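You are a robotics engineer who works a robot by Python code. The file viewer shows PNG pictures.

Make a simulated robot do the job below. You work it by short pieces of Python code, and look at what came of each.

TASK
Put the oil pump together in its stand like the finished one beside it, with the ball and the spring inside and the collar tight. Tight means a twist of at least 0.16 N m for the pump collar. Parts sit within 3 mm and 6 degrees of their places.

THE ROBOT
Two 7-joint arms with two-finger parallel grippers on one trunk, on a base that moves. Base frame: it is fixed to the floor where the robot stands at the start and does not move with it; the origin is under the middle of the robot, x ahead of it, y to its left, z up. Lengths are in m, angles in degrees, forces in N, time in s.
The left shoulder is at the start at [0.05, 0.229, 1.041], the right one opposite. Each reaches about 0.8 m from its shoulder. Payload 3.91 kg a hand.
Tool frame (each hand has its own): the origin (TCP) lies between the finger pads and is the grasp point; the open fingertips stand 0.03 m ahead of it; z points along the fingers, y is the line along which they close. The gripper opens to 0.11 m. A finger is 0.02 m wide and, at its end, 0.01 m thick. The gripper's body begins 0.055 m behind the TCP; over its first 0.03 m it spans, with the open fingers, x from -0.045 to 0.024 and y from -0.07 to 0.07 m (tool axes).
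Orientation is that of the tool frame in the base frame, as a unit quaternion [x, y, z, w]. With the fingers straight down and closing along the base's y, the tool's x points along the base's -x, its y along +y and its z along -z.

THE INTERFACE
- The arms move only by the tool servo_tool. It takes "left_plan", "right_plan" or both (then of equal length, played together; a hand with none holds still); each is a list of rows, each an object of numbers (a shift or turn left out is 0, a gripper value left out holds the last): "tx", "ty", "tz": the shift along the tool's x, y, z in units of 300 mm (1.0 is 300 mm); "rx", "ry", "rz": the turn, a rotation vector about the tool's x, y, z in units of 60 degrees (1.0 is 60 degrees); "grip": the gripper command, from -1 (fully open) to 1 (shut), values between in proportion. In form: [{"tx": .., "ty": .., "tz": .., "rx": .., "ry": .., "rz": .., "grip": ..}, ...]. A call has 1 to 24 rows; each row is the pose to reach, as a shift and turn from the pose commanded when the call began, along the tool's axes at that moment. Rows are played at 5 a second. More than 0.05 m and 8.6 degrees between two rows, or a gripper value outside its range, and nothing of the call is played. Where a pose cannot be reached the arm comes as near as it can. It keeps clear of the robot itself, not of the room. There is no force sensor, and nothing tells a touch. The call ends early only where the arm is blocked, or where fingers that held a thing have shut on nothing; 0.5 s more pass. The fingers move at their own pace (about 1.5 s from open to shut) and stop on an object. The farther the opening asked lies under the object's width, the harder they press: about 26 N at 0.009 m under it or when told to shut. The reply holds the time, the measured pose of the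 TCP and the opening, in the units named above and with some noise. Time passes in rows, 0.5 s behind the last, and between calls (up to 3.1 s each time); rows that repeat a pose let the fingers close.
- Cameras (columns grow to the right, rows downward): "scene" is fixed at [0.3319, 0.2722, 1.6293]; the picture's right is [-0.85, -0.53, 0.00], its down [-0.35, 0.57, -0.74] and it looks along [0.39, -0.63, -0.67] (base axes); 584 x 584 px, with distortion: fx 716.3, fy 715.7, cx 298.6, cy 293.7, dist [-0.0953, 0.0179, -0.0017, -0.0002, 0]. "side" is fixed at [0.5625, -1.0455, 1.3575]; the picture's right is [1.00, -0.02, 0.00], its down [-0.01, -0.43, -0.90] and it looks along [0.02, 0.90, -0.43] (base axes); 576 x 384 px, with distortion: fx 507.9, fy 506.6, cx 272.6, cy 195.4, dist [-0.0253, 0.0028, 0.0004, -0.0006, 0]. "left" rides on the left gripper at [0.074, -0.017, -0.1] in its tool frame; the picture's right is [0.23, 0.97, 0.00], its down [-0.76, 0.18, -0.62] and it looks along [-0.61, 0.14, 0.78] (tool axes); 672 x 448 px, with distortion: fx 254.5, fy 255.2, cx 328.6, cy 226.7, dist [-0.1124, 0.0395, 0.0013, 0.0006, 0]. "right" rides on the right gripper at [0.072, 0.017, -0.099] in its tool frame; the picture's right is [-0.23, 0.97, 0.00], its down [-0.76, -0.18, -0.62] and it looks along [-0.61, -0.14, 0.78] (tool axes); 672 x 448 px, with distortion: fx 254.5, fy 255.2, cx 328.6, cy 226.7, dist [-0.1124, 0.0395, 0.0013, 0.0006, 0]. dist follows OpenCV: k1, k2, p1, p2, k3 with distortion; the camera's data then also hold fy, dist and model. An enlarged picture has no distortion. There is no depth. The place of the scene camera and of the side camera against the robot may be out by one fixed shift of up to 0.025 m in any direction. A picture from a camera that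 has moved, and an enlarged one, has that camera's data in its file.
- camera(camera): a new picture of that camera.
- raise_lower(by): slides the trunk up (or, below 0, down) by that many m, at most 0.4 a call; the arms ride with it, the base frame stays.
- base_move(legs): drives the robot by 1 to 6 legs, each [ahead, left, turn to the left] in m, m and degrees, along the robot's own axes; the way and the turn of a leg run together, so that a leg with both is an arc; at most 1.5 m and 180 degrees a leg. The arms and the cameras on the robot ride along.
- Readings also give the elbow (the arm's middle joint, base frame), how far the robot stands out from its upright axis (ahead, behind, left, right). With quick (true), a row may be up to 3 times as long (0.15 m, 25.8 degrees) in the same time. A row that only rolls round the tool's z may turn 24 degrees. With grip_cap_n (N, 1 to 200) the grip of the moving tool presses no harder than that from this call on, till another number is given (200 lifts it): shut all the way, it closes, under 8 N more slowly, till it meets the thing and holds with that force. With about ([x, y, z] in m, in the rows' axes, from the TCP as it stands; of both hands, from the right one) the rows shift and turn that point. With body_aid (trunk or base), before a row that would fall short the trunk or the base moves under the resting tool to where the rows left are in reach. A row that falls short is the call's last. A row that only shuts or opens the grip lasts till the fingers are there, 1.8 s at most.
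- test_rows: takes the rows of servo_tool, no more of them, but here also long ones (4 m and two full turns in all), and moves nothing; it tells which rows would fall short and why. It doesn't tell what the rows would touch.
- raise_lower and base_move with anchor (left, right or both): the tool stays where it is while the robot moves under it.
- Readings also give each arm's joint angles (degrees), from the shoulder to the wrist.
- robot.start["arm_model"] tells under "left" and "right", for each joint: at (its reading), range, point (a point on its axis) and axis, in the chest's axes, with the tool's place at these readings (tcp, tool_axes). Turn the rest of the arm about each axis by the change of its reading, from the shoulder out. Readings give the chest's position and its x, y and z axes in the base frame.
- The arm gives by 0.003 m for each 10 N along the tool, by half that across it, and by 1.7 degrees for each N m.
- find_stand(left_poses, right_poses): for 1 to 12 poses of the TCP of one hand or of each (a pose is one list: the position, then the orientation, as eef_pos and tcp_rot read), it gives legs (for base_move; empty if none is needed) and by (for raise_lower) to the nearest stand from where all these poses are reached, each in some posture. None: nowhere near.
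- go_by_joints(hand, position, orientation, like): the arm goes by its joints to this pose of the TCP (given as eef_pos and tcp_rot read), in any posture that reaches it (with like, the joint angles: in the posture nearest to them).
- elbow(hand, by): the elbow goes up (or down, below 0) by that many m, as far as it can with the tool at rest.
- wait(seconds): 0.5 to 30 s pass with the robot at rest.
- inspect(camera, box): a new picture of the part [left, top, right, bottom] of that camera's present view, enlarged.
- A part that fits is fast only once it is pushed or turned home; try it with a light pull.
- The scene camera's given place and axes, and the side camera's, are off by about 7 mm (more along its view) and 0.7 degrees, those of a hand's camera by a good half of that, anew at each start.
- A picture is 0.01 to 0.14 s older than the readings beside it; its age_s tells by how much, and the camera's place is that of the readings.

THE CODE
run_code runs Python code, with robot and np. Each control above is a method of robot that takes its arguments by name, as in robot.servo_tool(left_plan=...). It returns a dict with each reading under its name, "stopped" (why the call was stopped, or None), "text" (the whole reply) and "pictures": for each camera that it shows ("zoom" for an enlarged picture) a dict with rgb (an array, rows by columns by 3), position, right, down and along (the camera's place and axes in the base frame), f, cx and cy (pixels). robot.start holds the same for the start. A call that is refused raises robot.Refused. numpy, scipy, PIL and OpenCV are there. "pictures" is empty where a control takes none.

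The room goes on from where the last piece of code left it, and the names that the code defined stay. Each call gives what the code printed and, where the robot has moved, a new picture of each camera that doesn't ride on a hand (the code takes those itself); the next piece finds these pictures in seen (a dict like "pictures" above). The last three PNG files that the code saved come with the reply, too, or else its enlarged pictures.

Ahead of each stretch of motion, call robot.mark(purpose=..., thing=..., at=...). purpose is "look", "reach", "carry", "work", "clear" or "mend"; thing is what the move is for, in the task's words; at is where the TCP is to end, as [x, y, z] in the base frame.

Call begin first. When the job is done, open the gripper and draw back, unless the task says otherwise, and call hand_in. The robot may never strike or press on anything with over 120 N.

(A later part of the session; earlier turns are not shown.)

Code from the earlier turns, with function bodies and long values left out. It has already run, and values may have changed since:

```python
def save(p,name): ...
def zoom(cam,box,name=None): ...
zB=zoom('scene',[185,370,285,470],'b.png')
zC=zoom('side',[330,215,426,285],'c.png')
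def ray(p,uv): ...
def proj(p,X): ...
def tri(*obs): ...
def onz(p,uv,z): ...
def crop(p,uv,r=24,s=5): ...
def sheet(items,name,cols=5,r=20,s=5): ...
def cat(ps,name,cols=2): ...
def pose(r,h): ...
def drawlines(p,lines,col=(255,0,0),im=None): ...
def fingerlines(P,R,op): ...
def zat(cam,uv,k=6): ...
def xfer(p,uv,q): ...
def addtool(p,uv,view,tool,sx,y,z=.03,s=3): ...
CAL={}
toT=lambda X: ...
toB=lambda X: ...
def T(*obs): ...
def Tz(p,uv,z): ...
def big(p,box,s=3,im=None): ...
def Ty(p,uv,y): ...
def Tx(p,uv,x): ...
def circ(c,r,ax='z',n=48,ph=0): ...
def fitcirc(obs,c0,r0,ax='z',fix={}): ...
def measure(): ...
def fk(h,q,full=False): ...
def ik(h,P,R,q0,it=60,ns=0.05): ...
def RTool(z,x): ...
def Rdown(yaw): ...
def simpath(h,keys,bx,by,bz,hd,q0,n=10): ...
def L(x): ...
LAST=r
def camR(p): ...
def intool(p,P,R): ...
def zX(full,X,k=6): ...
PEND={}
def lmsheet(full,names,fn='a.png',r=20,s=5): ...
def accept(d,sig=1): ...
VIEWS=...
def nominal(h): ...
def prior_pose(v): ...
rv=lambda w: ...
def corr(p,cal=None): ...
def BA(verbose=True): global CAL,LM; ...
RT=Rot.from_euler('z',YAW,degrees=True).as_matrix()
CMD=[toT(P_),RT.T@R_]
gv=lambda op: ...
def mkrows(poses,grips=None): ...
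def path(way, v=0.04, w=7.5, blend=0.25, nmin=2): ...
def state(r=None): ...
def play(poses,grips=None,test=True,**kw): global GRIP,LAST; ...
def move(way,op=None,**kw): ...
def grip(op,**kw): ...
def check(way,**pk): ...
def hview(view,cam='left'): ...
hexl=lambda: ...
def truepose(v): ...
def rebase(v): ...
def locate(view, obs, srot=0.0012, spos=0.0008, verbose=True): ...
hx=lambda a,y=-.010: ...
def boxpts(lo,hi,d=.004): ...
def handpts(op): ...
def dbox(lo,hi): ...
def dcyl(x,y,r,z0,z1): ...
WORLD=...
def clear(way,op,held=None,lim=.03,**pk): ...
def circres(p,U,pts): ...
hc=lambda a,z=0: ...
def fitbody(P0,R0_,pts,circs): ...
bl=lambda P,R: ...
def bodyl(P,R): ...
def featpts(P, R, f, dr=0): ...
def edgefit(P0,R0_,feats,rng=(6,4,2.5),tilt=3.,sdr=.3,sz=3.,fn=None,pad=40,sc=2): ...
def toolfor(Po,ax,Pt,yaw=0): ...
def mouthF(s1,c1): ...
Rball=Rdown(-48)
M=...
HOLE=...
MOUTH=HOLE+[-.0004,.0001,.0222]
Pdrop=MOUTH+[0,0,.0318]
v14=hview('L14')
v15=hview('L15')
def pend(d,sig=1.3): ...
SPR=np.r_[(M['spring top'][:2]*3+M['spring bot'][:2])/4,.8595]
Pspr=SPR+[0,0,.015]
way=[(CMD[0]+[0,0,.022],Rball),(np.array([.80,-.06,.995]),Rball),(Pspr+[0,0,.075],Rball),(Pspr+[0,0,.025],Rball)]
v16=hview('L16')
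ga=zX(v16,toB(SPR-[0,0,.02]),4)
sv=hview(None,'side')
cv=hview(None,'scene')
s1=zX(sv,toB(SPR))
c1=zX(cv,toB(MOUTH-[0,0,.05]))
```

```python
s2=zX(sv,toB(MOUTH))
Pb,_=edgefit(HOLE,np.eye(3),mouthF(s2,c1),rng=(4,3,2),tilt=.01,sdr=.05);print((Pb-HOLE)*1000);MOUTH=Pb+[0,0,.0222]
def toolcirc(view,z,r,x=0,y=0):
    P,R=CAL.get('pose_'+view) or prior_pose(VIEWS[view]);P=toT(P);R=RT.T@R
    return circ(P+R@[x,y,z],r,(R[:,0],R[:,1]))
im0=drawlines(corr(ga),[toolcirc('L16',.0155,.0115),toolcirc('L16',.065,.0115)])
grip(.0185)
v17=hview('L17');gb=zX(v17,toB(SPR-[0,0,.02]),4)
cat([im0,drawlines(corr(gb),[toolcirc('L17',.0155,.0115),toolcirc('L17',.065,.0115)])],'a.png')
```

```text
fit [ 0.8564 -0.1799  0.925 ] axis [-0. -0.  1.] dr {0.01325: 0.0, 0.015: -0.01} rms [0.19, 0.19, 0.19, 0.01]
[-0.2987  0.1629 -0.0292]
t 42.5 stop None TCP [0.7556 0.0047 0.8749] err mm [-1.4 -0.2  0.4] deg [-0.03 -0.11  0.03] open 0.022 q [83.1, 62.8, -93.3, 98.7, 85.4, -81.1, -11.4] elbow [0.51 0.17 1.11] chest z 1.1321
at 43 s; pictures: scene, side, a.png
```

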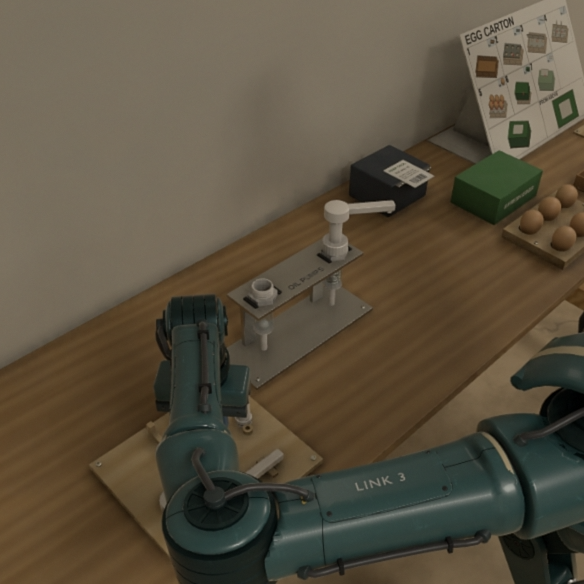

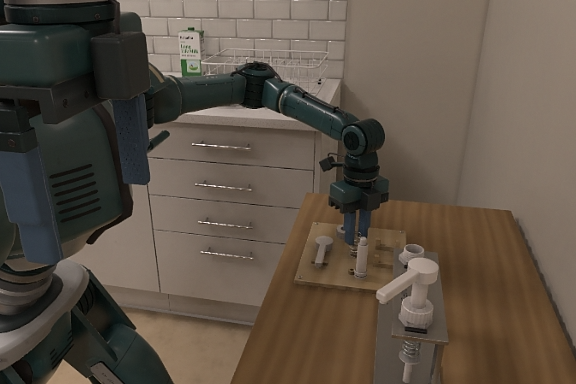

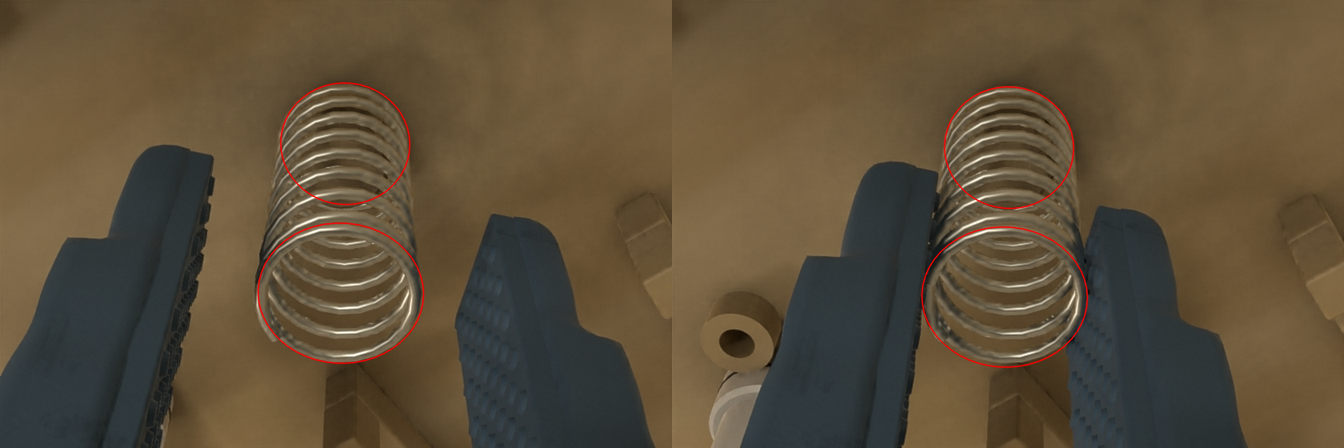

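```python
del WORLD['spring']
def cylpts(r,z0,z1): return np.array([(r*np.cos(a),r*np.sin(a),z) for a in np.linspace(0,6.28,16) for z in np.linspace(z0,z1,10)])
Pab=MOUTH+[.0002,0,.0655+.003]
way=[(Pspr+[0,0,.09],Rball),(np.array([.80,-.08,1.025]),Rball),(Pab+[0,0,.022],Rball),(Pab,Rball)]
clear(way,.022,cylpts(.0115,.015,.0655),v=.02)
robot.mark(purpose='carry',thing='spring',at=L(toB(MOUTH+[0,0,.032])))
move(way,op=.0185,v=.018)
v18=hview('L18');ga=zX(v18,toB(MOUTH+[0,0,.0]),5)
sv=hview(None,'side');s1=zX(sv,toB(MOUTH+[0,0,.02]))
cat([ga,s1],'b.png');lmsheet(v18,['S++','S-+','T+-'],r=50,s=2)
```

```text
{'held-table': (13.4, 0.02), 'held-tray': (2.4, 0.02), 'held-body': (3.1, 1.0), 'held-plate': (25.0, 1.0), 'held-bar': (22.5, 1.0), 'held-bar2': (22.5, 1.0)}
t 47.1 stop None TCP [ 0.8562 -0.1792  1.0155] err mm [-0.4  0.7 -0.2] deg [0.   0.   0.03] open 0.022 q [96.7, 26.5, -87.3, 71.1, 93.8, -97.3, -2.7] elbow [0.63 0.02 1.16] chest z 1.1318
at 47 s; pictures: scene, side, b.png, a.png
```

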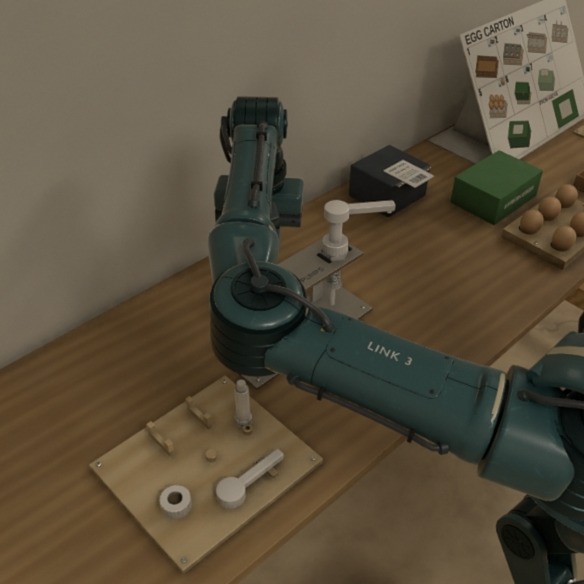

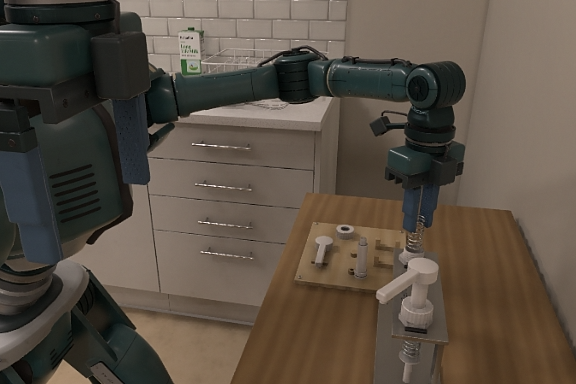

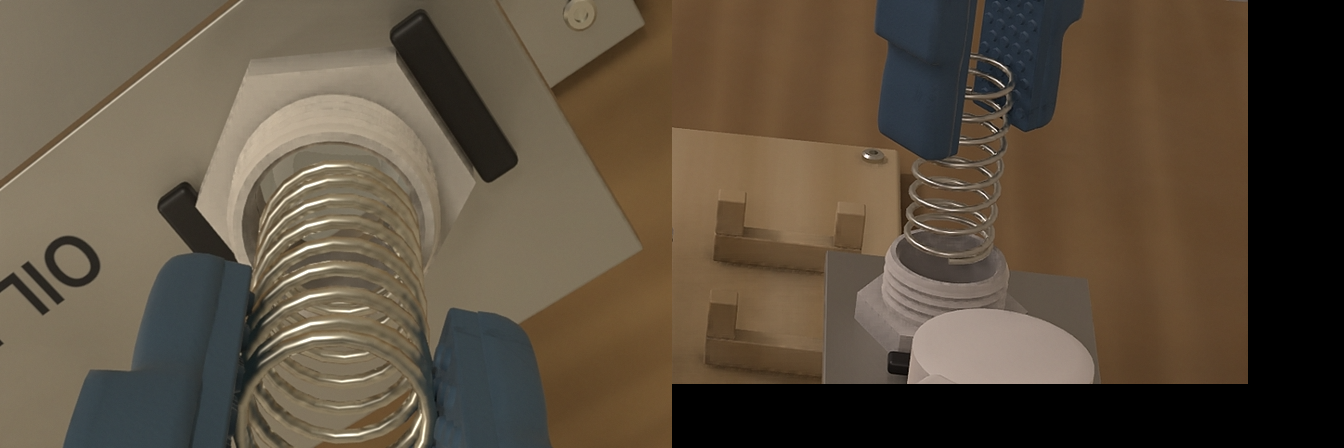

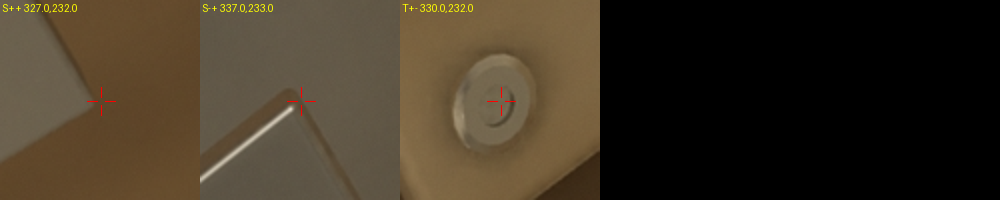

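```python
P,R=locate('L18',pend({'S++':(95,103),'S-+':(294,105.5),'T+-':(497,106)}))
Ps=P+R@[0,0,.0655]
ls=[circ(Ps+[0,0,z],.0115) for z in(0.0007,.05)]
cat([np.array(big(ga,(200,100,480,448),3,drawlines(corr(ga),[circ(MOUTH,.01325)],(0,255,0),drawlines(corr(ga),ls)))),np.array(big(s1,(190,40,380,320),4,drawlines(corr(s1),[circ(MOUTH,.01325)],(0,255,0),drawlines(corr(s1),ls))))],'a.png')
print((Ps-MOUTH)*1000)
```

```text
L18 true [ 0.8564 -0.179   1.0164] true-cmd [-0.24  0.95  0.67] [0.06 0.01 0.02] res [ 0.   0.3  0.3 -0.1 -0.4 -0.3  0.1  0.5  0.2  0.   0.2  0. ]
[-0.0556  1.0197  3.6729]
at 47 s; pictures: a.png
```

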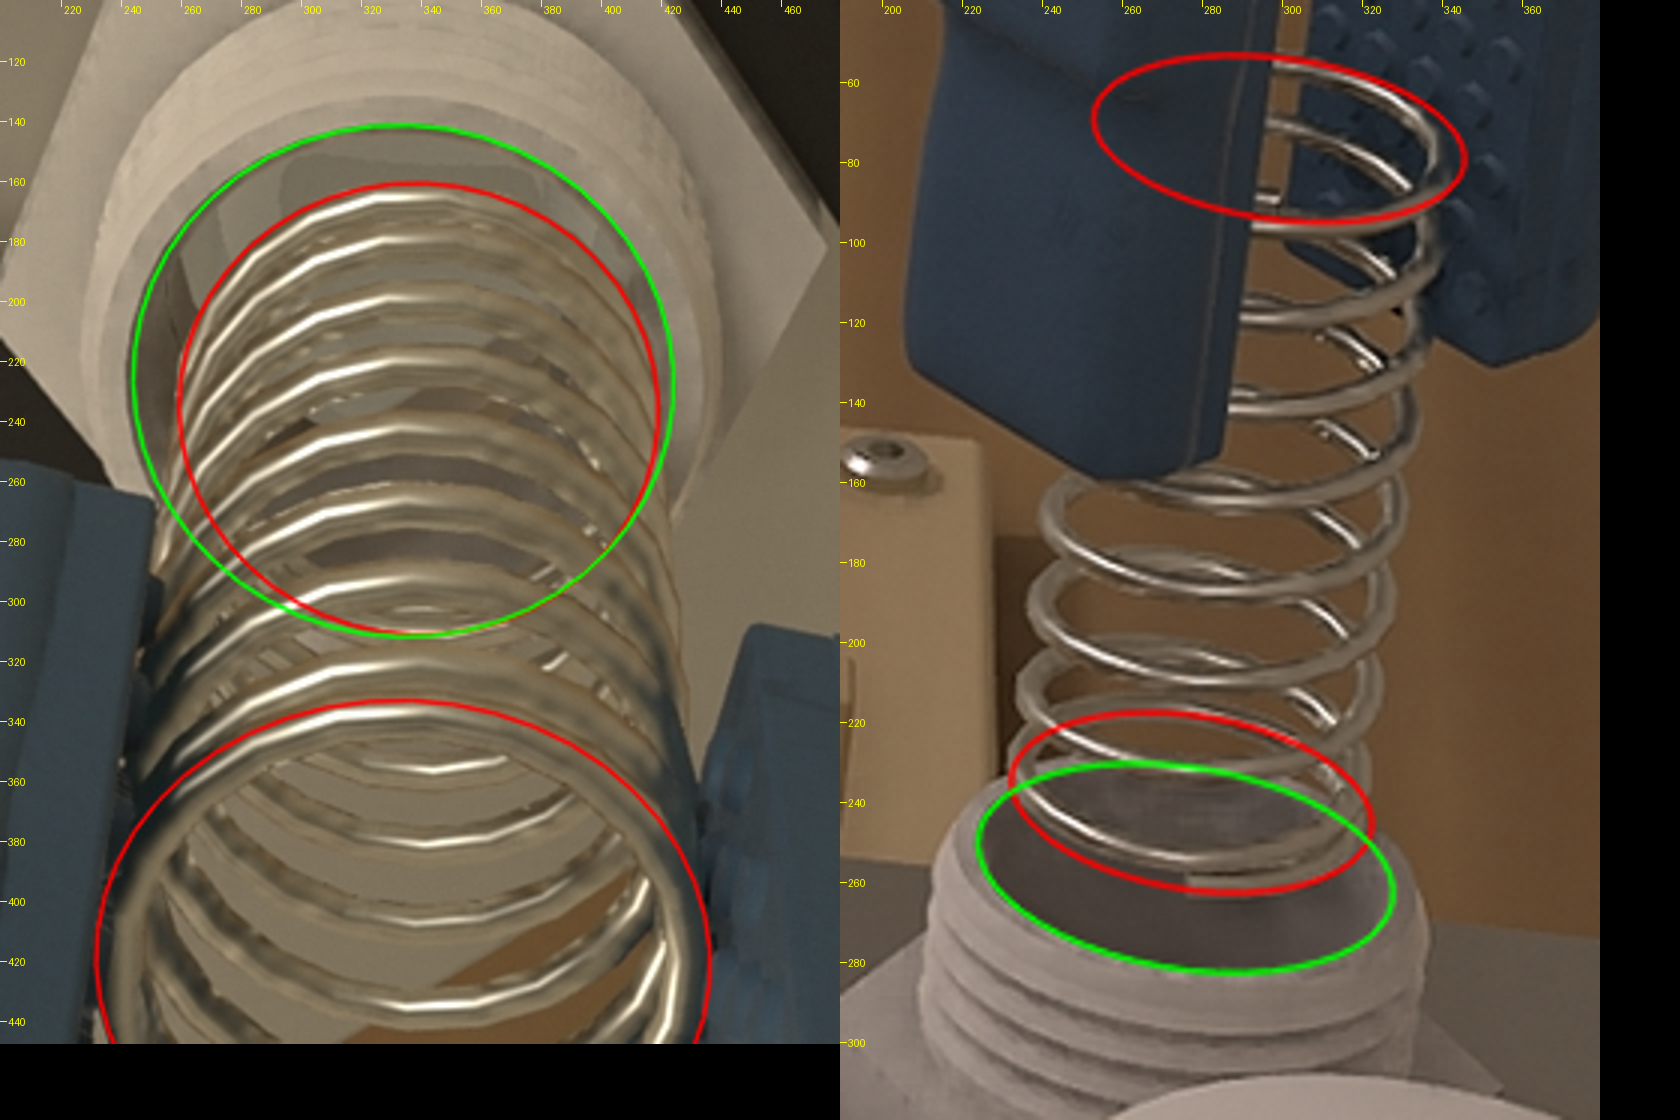

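```python
rebase('L18');c=MOUTH+[.0002,0,0]
way=[(c+[0,0,.0672],Rball),(c+[0,0,.032],Rball)]
robot.mark(purpose='carry',thing='spring',at=L(toB(way[-1][0])))
zs=[.0675,.063,.056,.047,.039,.034,.032]
play([(c+[0,0,z],Rball) for z in zs],[gv(.0185)]*len(zs))
v19=hview('L19');ga=zX(v19,toB(MOUTH),5);sv=hview(None,'side');s1=zX(sv,toB(MOUTH+[0,0,.02]))
cat([ga,s1],'b.png')
```

```text
t 48.8 stop None TCP [ 0.8558 -0.1812  0.9777] err mm [-0.8 -1.2 -1.5] deg [0.   0.   0.03] open 0.022 q [92.9, 26.9, -88.0, 72.4, 91.5, -93.9, -2.1] elbow [0.63 0.02 1.15] chest z 1.1318
at 49 s; pictures: scene, side, b.png
```

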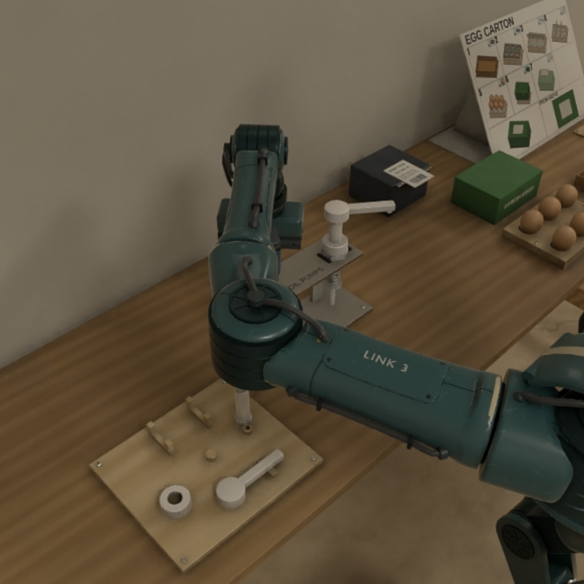

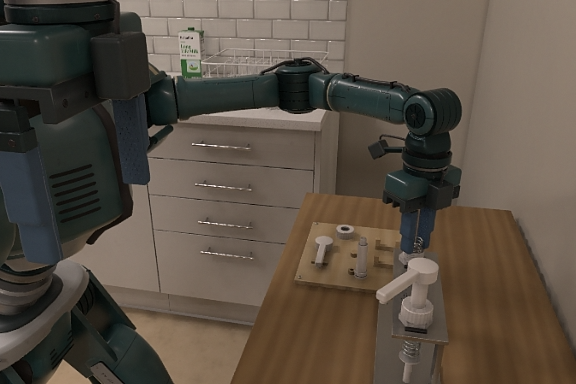

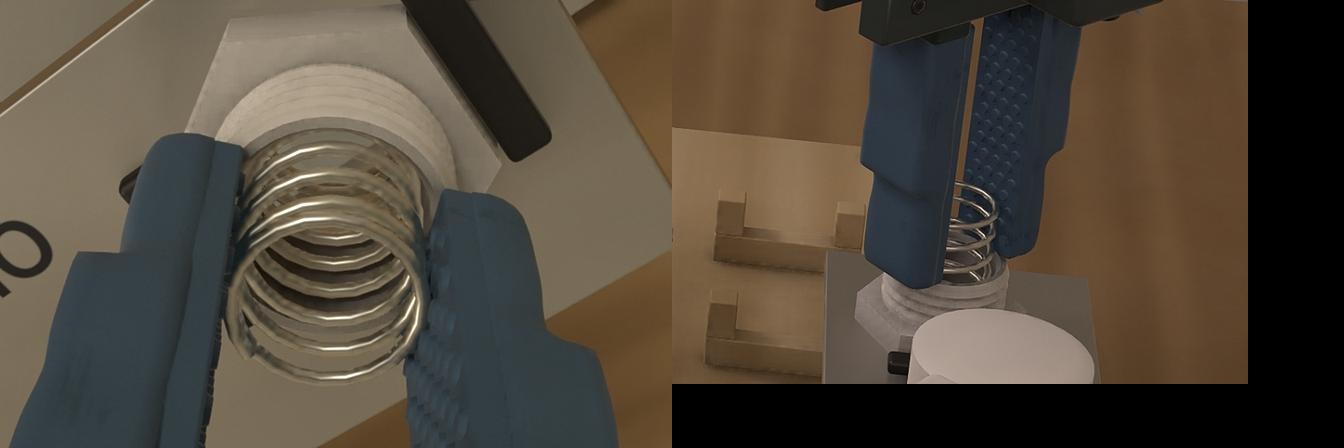

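```python
grip(.034)
v20=hview('L20');ga=zX(v20,toB(MOUTH),5)
pist=lambda p,z0=.017,z1=.066:[('cyl',p,.0096,z0,z1,(1,-1)),('arc',p,.0121,.0065,-70,70)]
Pp,Rp=edgefit(np.array([.774,-.0673,.809]),np.eye(3),[('cyl',zB,.0096,.025,.066,(1,-1)),('cyl',zC,.0096,.02,.035,(1,-1)),('cyl',zC,.0096,.035,.066,(1,))],rng=(3,2),sz=.01,tilt=.3)
print(toT(LM['ptop']))
PIS=np.r_[(Pp+Rp[:,2]*.06)[:2],.809]
Ppis=PIS+[0,0,.077]
way=[(CMD[0]+[0,0,.02],Rball),(np.array([.80,-.10,.99]),Rball),(Ppis+[0,0,.065],Rball),(Ppis,Rball)]
clear(way,.034);save(ga,'a.png')
```

```text
t 49.4 stop None TCP [ 0.8557 -0.1811  0.9777] err mm [-1.  -1.1 -1.5] deg [0.   0.   0.03] open 0.034 q [92.9, 26.9, -88.0, 72.4, 91.5, -93.9, -2.1] elbow [0.63 0.02 1.15] chest z 1.1318
fit [ 0.7743 -0.0669  0.809 ] axis [-0.0006 -0.0053  1.    ] dr {0.0096: 0.02} rms [0.27, 0.12, 0.1]
[ 0.774  -0.0671  0.8931]
{'fing-plate': (28.6, 0.05), 'fing-bar': (24.6, 0.05), 'fing-bar2': (24.6, 0.05), 'fing-body': (6.7, 0.05), 'fing-piston': (7.2, 0.85), 'fing-cradle': (27.5, 1.0)}
at 49 s; pictures: scene, side, a.png
```

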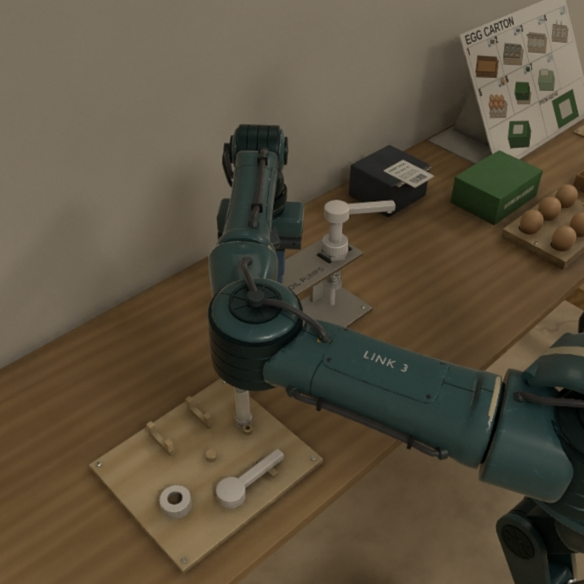

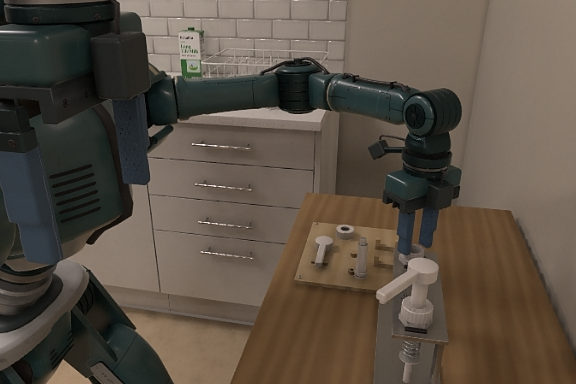

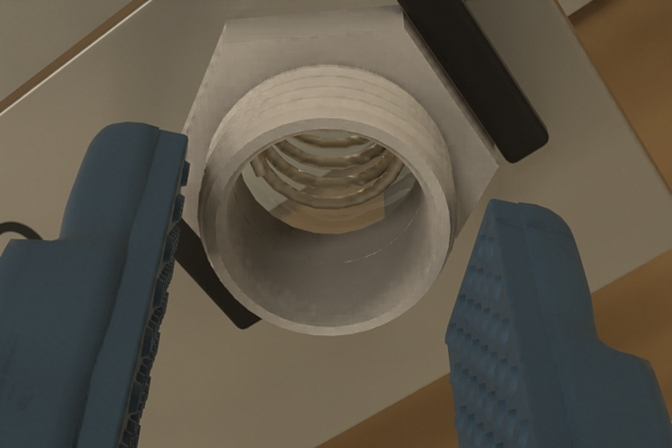

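```python
o,d=ray(corr(ga),(328,209));o=toT(o);d=toT(d)
for z in(.910,.915,.92,.925): X=o+d*(z-o[2])/d[2];print(z,((X-MOUTH)[:2]@d[:2])/np.linalg.norm(d[:2]))
CMD[0]=CMD[0]+[0,-.0007,-.0005]
robot.mark(purpose='reach',thing='piston',at=L(toB(Ppis)))
move(way,op=.034,v=.022)
v21=hview('L21');ga=zX(v21,toB(PIS+[0,0,.055]),3.5)
sv=hview(None,'side');cv=hview(None,'scene');s1=zX(sv,toB(PIS+[0,0,.05]));c1=zX(cv,toB(MOUTH-[0,0,.05]))
cat([drawlines(corr(ga),[toolcirc('L21',-.0072,.0053),toolcirc('L21',.076,.0121)]),s1,c1],'b.png');lmsheet(v21,['ptop','T+-','ring'],r=130,s=1)
```

```text
0.91 0.017431791136391383
0.915 0.014741118778091805
0.92 0.012050446419792263
0.925 0.009359774061492687
t 52.5 stop None TCP [ 0.7738 -0.0653  0.8865] err mm [-0.4  2.   0.5] deg [-0.03 -0.11  0.03] open 0.034 q [83.8, 52.6, -91.8, 97.7, 85.4, -83.7, -2.4] elbow [0.55 0.13 1.11] chest z 1.1332
at 52 s; pictures: scene, side, b.png, a.png
```

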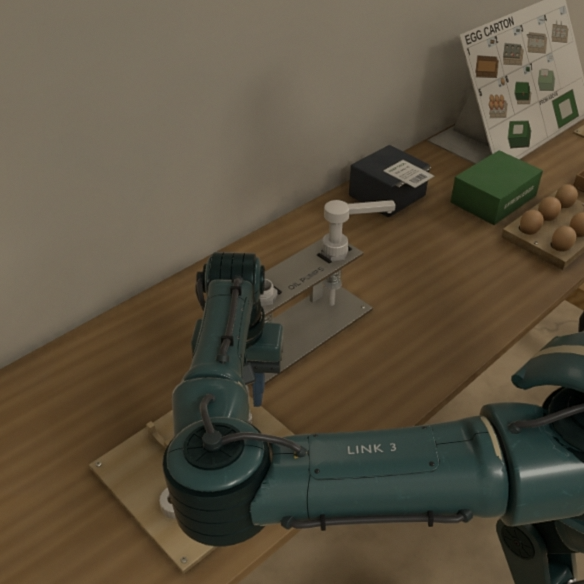

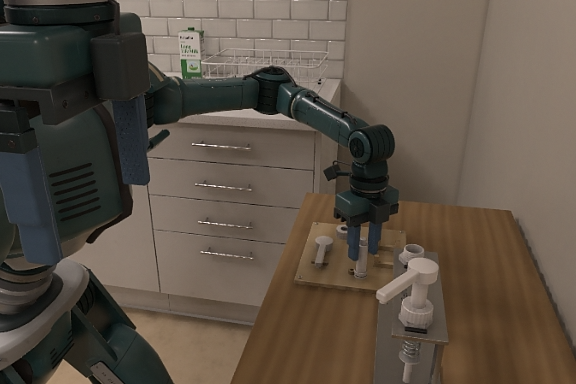

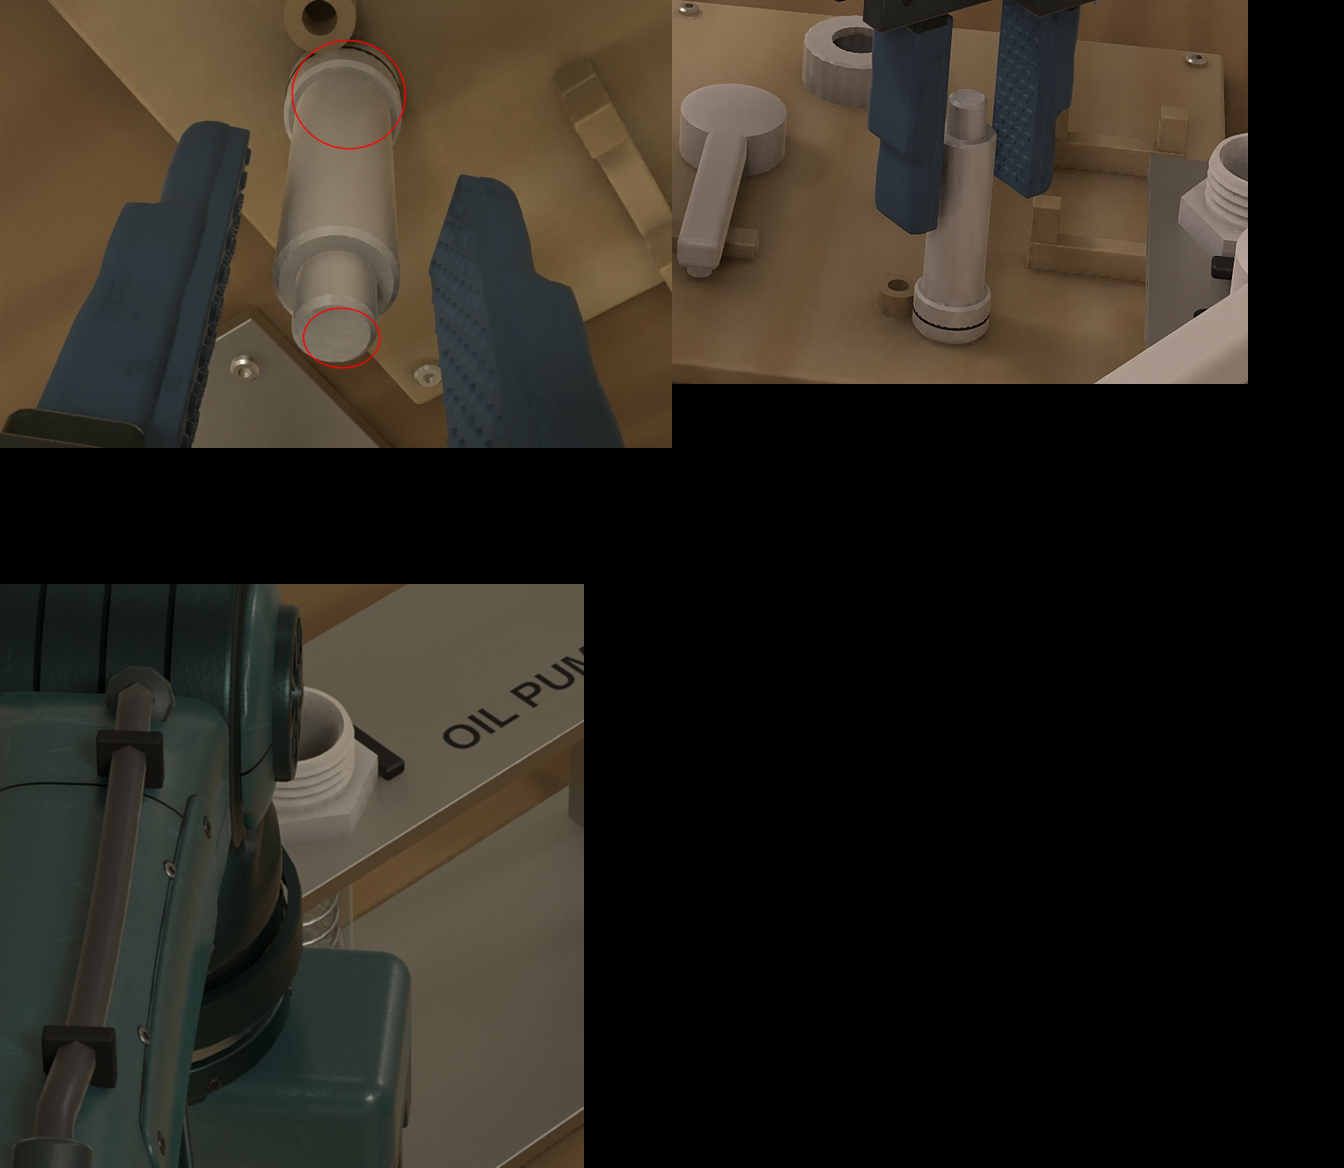

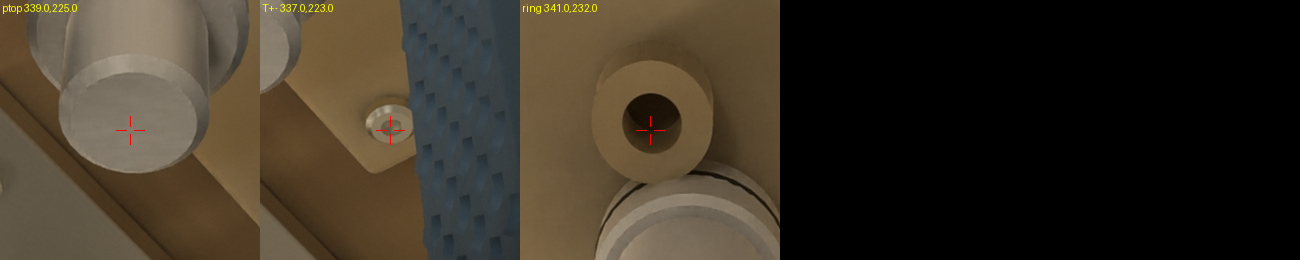

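```python
P,R=locate('L21',pend({'ptop':(133.5,123.5),'T+-':(391.5,128),'ring':(652,123.5)}))
rebase('L21');Pg=np.r_[Ppis[:2],P[2]]
play([(Pg,Rball),(Pg,Rball)],[gv(.028),gv(.011)])
v22=hview('L22');ga=zX(v22,toB(PIS+[0,0,.05]),3.5)
PZ=Pg[2]-.809;print(PZ)
del WORLD['piston']
Pab=MOUTH+[0,0,PZ+.0035]
way=[(Pg+[0,0,.10],Rball),(np.array([.80,-.11,1.04]),Rball),(Pab+[0,0,.02],Rball),(Pab,Rball)]
clear(way,.019,cylpts(.0121,0,PZ),v=.02)
if .0165<LAST['left_opening']<.02:
    robot.mark(purpose='carry',thing='piston',at=L(toB(MOUTH+[0,0,PZ-.024])))
    move(way,op=.011,v=.018)
    v23=hview('L23');gb=zX(v23,toB(MOUTH+[0,0,.0]),6);gc=zX(v23,toB(MOUTH+[0,0,.07]),6)
    sv=hview(None,'side');s1=zX(sv,toB(MOUTH+[0,0,.035]))
    cat([ga,gb,gc,s1],'b.png');lmsheet(v23,['S++','S-+','T+-'],r=50,s=2)
```

```text
L21 true [ 0.775  -0.0666  0.8862] true-cmd [0.78 0.59 0.24] [-0.04 -0.11  0.01] res [-0.1 -0.   0.3 -0.3 -0.1  0.4  0.4 -0.9 -0.1  0.  -0.   0.2]
t 53.3 stop None TCP [ 0.7739 -0.0662  0.8868] err mm [-0.3  1.1  0.6] deg [-0.18 -0.19 -0.23] open 0.018 q [83.8, 52.8, -91.7, 98.0, 85.3, -83.6, -2.2] elbow [0.56 0.14 1.11] chest z 1.1333
0.07723981572268224
{'held-table': (13.4, 0.02), 'held-tray': (2.4, 0.02), 'held-body': (3.6, 1.0), 'held-plate': (25.5, 1.0), 'held-bar': (22.7, 1.0), 'held-bar2': (22.8, 1.0)}
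t 57.3 stop None TCP [ 0.8548 -0.1808  1.0278] err mm [-1.7 -0.9 -0.1] deg [-0.03 -0.11 -0.23] open 0.018 q [97.8, 26.1, -86.6, 70.7, 94.4, -98.6, -2.6] elbow [0.63 0.02 1.17] chest z 1.1296
at 57 s; pictures: scene, side, b.png, a.png
```

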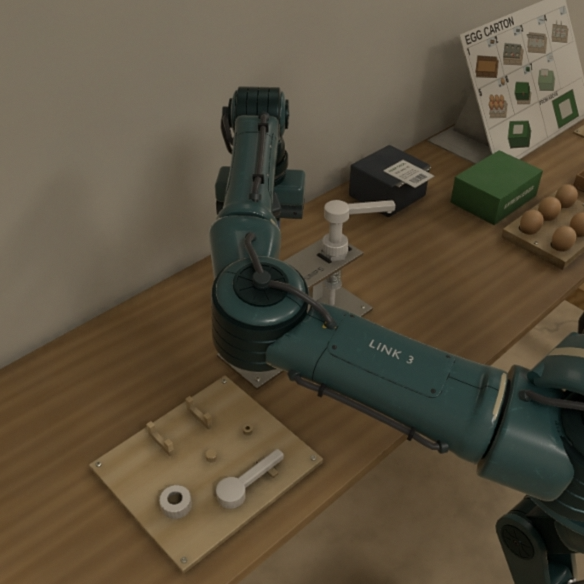

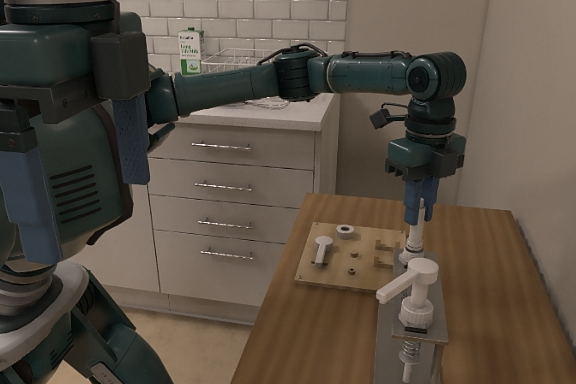

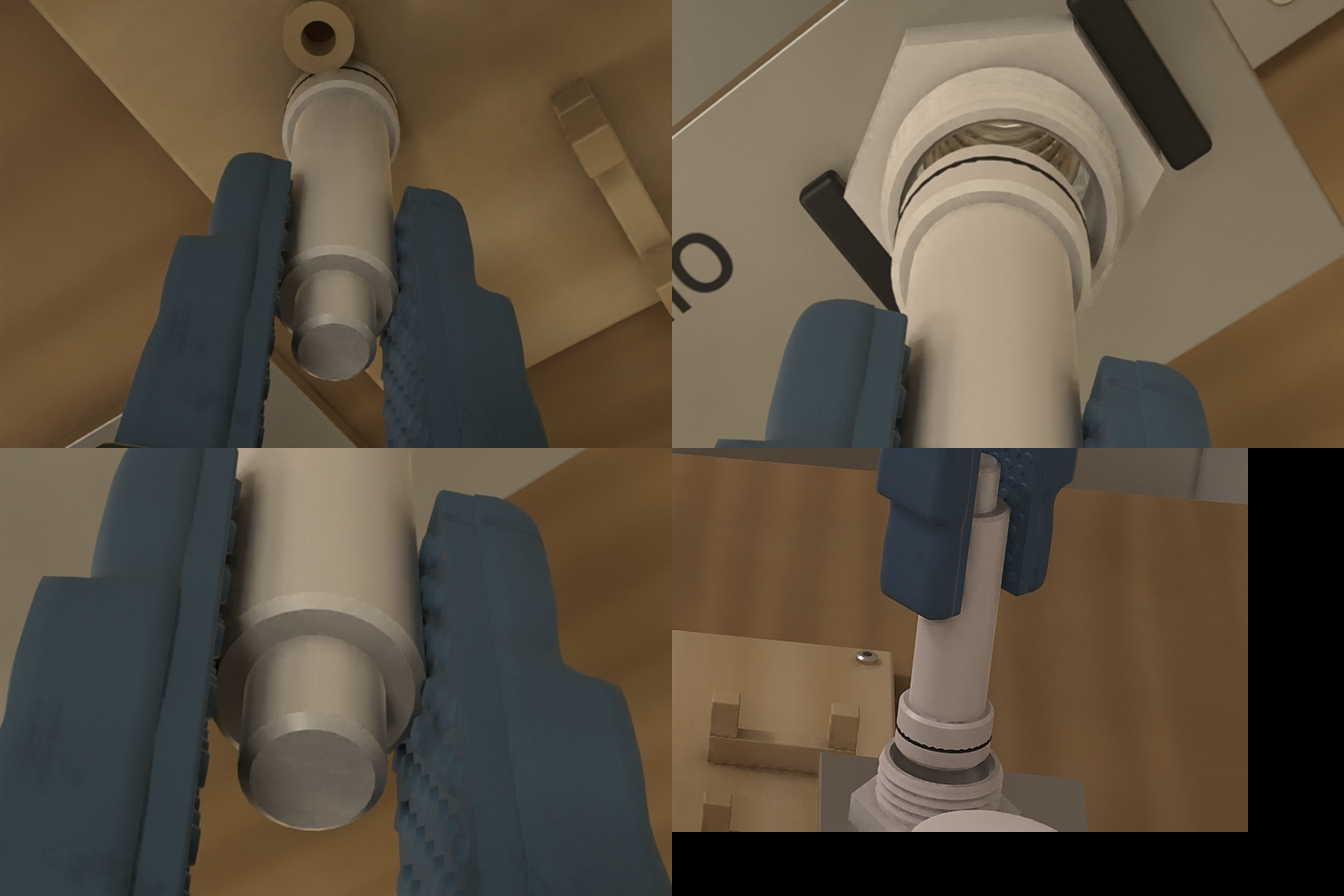

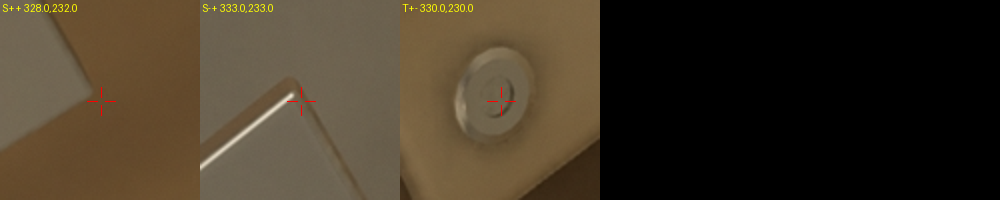

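```python
P,R=locate('L23',pend({'S++':(94,93),'S-+':(295,93),'T+-':(498,97.5)}))
Pp,Rp=edgefit(P+R@[0,0,PZ],np.eye(3),[('cyl',s1,.0096,.02,.04,(1,-1)),('cyl',s1,.0096,.052,.068,(1,)),('arc',s1,.0122,.005,-75,75),('arc',gb,.0122,.005,-75,75),('cyl',s1,.0122,.007,.011,(1,-1)),('cyl',gb,.0096,.03,.042,(1,)),('arc',gc,.0061,.0832,100,260)],rng=(5,3,2),fn='a.png')
Pm,_=edgefit(MOUTH,np.eye(3),[('arc',gb,.01325,0,-60,60),('arc',s1,.01325,0,-60,70)],rng=(3,2),tilt=.01,sdr=.02,sz=.02,fn='b.png')
print((Pp-MOUTH)*1000,(Pm-MOUTH)*1000,(P+R@[0,0,PZ]-MOUTH)*1000)
```

```text
L23 true [ 0.8555 -0.1811  1.0284] true-cmd [-0.89 -1.13  0.45] [-0.07 -0.07 -0.12] res [ 0.4  0.3  0.   0.3 -0.4 -0.6  0.7 -0.1  0.7  0.1  0.2  0.2]
fit [ 0.8558 -0.181   0.9514] axis [-0.0044  0.0108  0.9999] dr {0.0061: 0.17, 0.0096: 0.0, 0.0122: -0.15} rms [0.28, 0.11, 0.12, 0.49, 0.2, 0.49, 1.59]
fit [ 0.8561 -0.1799  0.9472] axis [0. 0. 1.] dr {0.01325: 0.0} rms [0.24, 0.38]
[-0.677  -1.0332  4.1975] [-0.2832  0.0612  0.0017] [-0.7911 -1.2235  3.9508]
at 57 s; pictures: a.png, b.png
```

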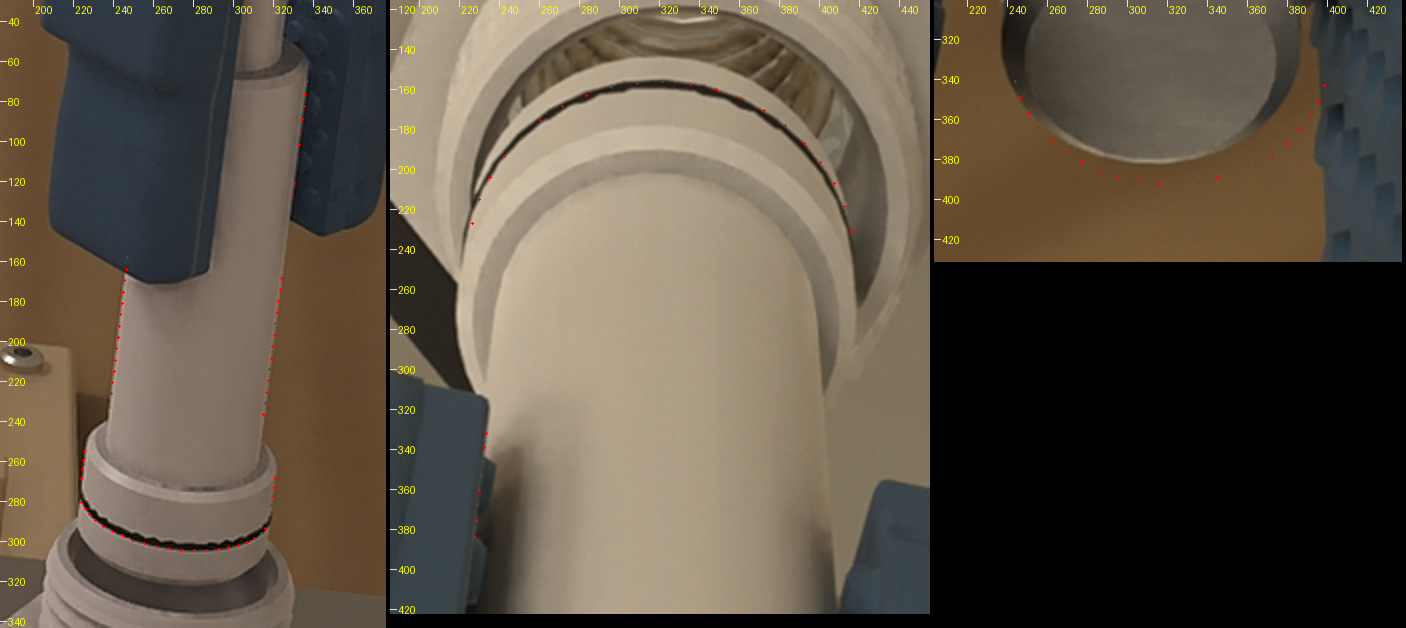

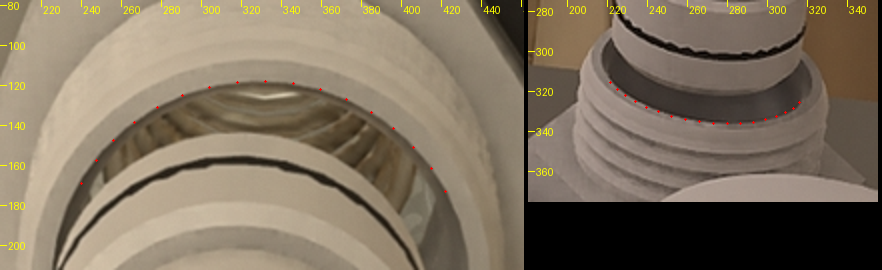

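```python
rebase('L23');c=np.r_[CMD[0][:2]+[.00045,.00115],MOUTH[2]+PZ]
zs=[.003,.0,-.004,-.010,-.017,-.022,-.024]
robot.mark(purpose='carry',thing='piston',at=L(toB(c+[0,0,zs[-1]])))
play([(c+[0,0,z],Rball) for z in zs],[gv(.011)]*len(zs))
v24=hview('L24');gb=zX(v24,toB(MOUTH+[0,0,.015]),4)
sv=hview(None,'side');s1=zX(sv,toB(MOUTH+[0,0,.025]))
cat([gb,s1],'b.png');lmsheet(v24,['S++','S-+','T+-'],r=50,s=2)
```

```text
t 58.9 stop None TCP [ 0.8557 -0.178   1.0001] err mm [-0.3  1.9 -0.3] deg [-0.07 -0.22 -0.07] open 0.018 q [95.0, 26.9, -87.1, 72.1, 92.7, -96.1, -2.3] elbow [0.63 0.02 1.16] chest z 1.1297
at 59 s; pictures: scene, side, b.png, a.png
```

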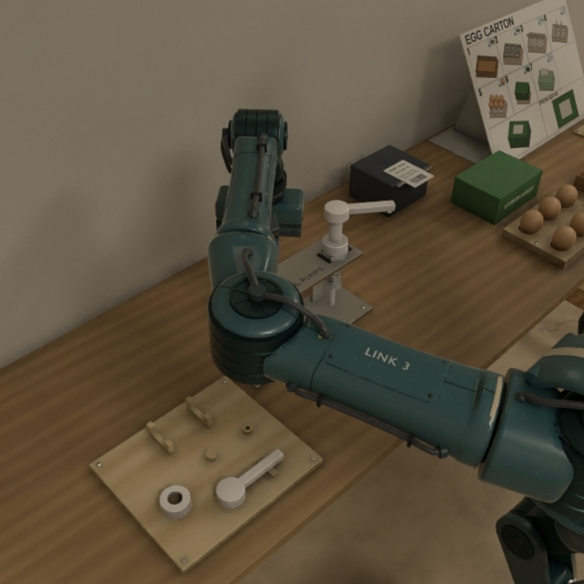

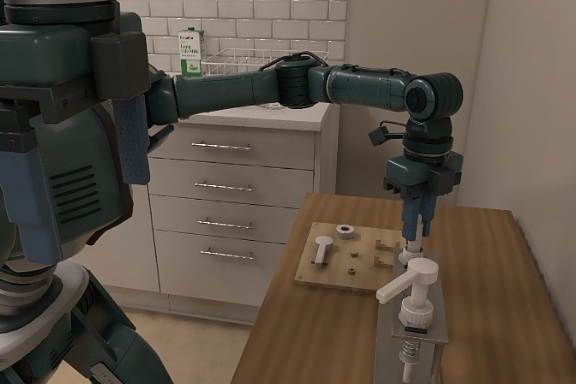

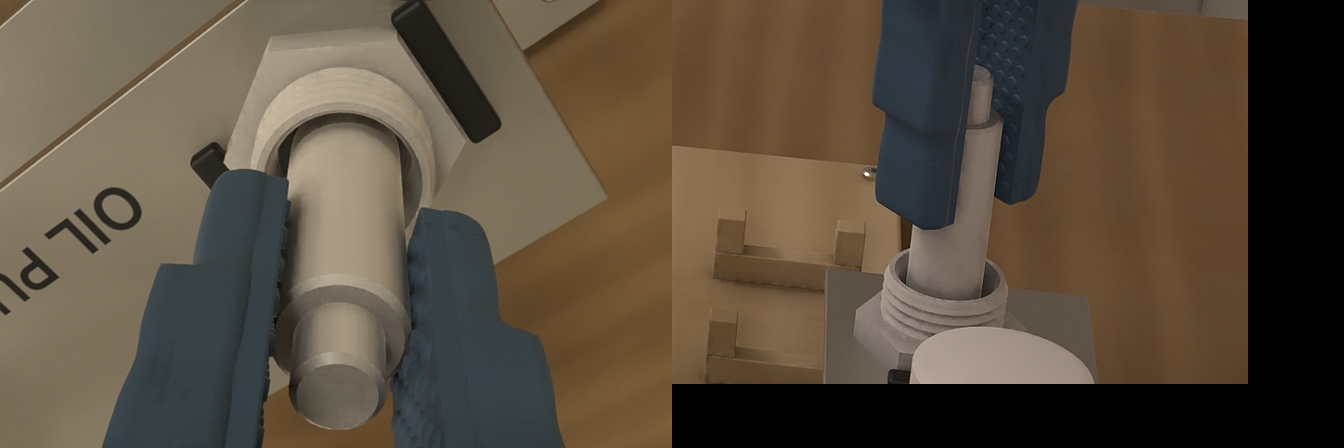

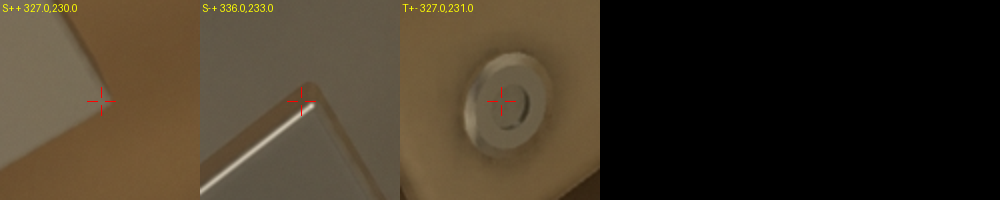

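```python
P,R=locate('L24',pend({'S++':(114,102),'S-+':(315,103),'T+-':(511,107.5)}))
robot.mark(purpose='clear',thing='piston',at=L(toB(CMD[0]+[0,0,.05])))
P0=CMD[0].copy()
play([(P0,Rball)]+[(P0+[0,0,z],Rball) for z in(.008,.026,.044,.052)],[gv(.03)]+[gv(.056)]*4)
WORLD['piston']=dcyl(MOUTH[0],MOUTH[1],.012,.9,1.009)
COL=np.r_[(M['collar top'][:2]+M['collar hole'][:2])/2,.809];print(COL)
Rcol=Rdown(120);Pcol=COL+[0,0,.0325]
way=[(np.array([.81,-.08,1.05]),Rdown(0)),(Pcol+[0,-.005,.09],Rdown(112)),(Pcol+[0,0,.04],Rcol),(Pcol+[0,0,.001],Rcol)]
clear(way,.056,v=.025,w=8.3);check(way,v=.025,w=8.3)
v25=hview('L25');gb=zX(v25,toB(MOUTH+[0,0,.03]),4);sv=hview(None,'side');s1=zX(sv,toB(MOUTH+[0,0,.025]));cat([gb,s1],'b.png')
```

```text
L24 true [ 0.8556 -0.1791  1.0004] true-cmd [-0.39  0.8   0.02] [-0.06 -0.12 -0.02] res [-0.4  0.4  0.4  0.3 -0.4 -0.9 -0.9 -0.6  0.2  0.2  0.7  0.1]
t 60.5 stop None TCP [ 0.8565 -0.1788  1.0529] err mm [0.5 1.1 0.5] deg [-0.07 -0.22 -0.07] open 0.056 q [99.8, 25.4, -85.8, 68.9, 95.3, -100.9, -3.3] elbow [0.63 0.01 1.18] chest z 1.1319
[0.7299 0.0854 0.809 ]
{'fing-piston': (15.4, 0.07), 'fing-collar': (8.1, 0.97), 'fing-head': (15.7, 0.97), 'fing-tray': (3.5, 1.0), 'fing-table': (14.5, 1.0)}
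26 rows: every row is in reach
at 61 s; pictures: scene, side, b.png
```

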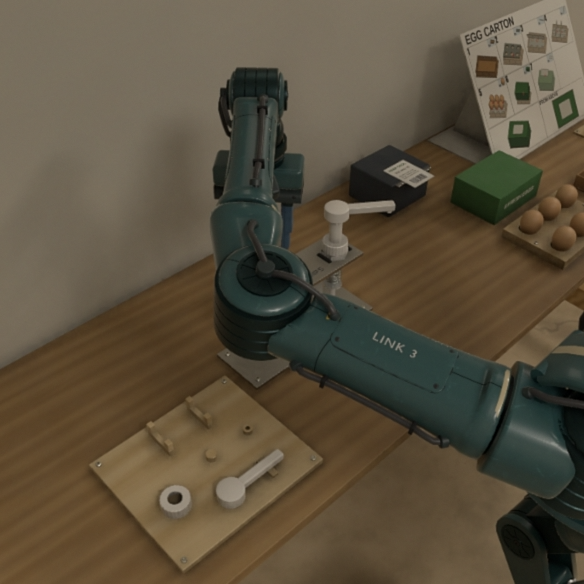

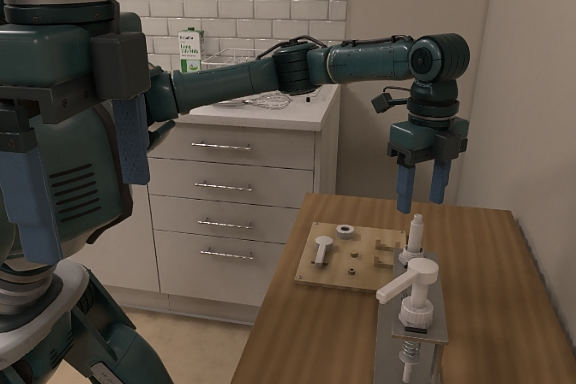

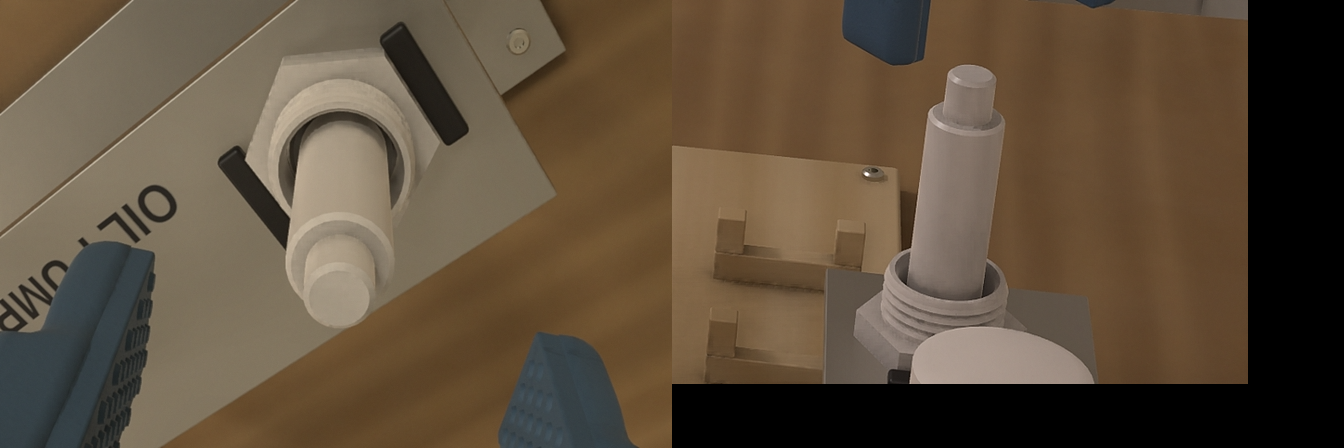

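```python
CMD[0]=CMD[0]+[0,.0007,0]
way=[(np.array([.81,-.08,1.05]),Rdown(5)),(Pcol+[0,-.005,.09],Rdown(108)),(Pcol+[0,0,.04],Rcol),(Pcol+[0,0,.001],Rcol)]
print(len(path(way,v=.027,w=8.3)))
robot.mark(purpose='reach',thing='pump collar',at=L(toB(Pcol)))
move(way,op=.056,v=.027,w=8.3)
v26=hview('L26');ga=zX(v26,toB(COL+[0,0,.012]),4.5)
sv=hview(None,'side');cv=hview(None,'scene');s1=zX(sv,toB(MOUTH+[0,0,.025]));c1=zX(cv,toB(MOUTH+[0,0,-.02]),5);s2=zX(sv,toB(COL))
cat([ga,v26,s2,c1],'b.png');lmsheet(v26,['T++','T-+','postc'],r=50,s=2)
```

```text
24
t 65.7 stop None TCP [0.7269 0.0846 0.8422] err mm [-3.1 -0.8 -0.3] deg [-0.12  0.3   0.2 ] open 0.056 q [82.2, 72.6, -98.8, 96.7, 85.9, -74.4, 145.4] elbow [0.46 0.19 1.12] chest z 1.1322
at 66 s; pictures: scene, side, b.png, a.png
```

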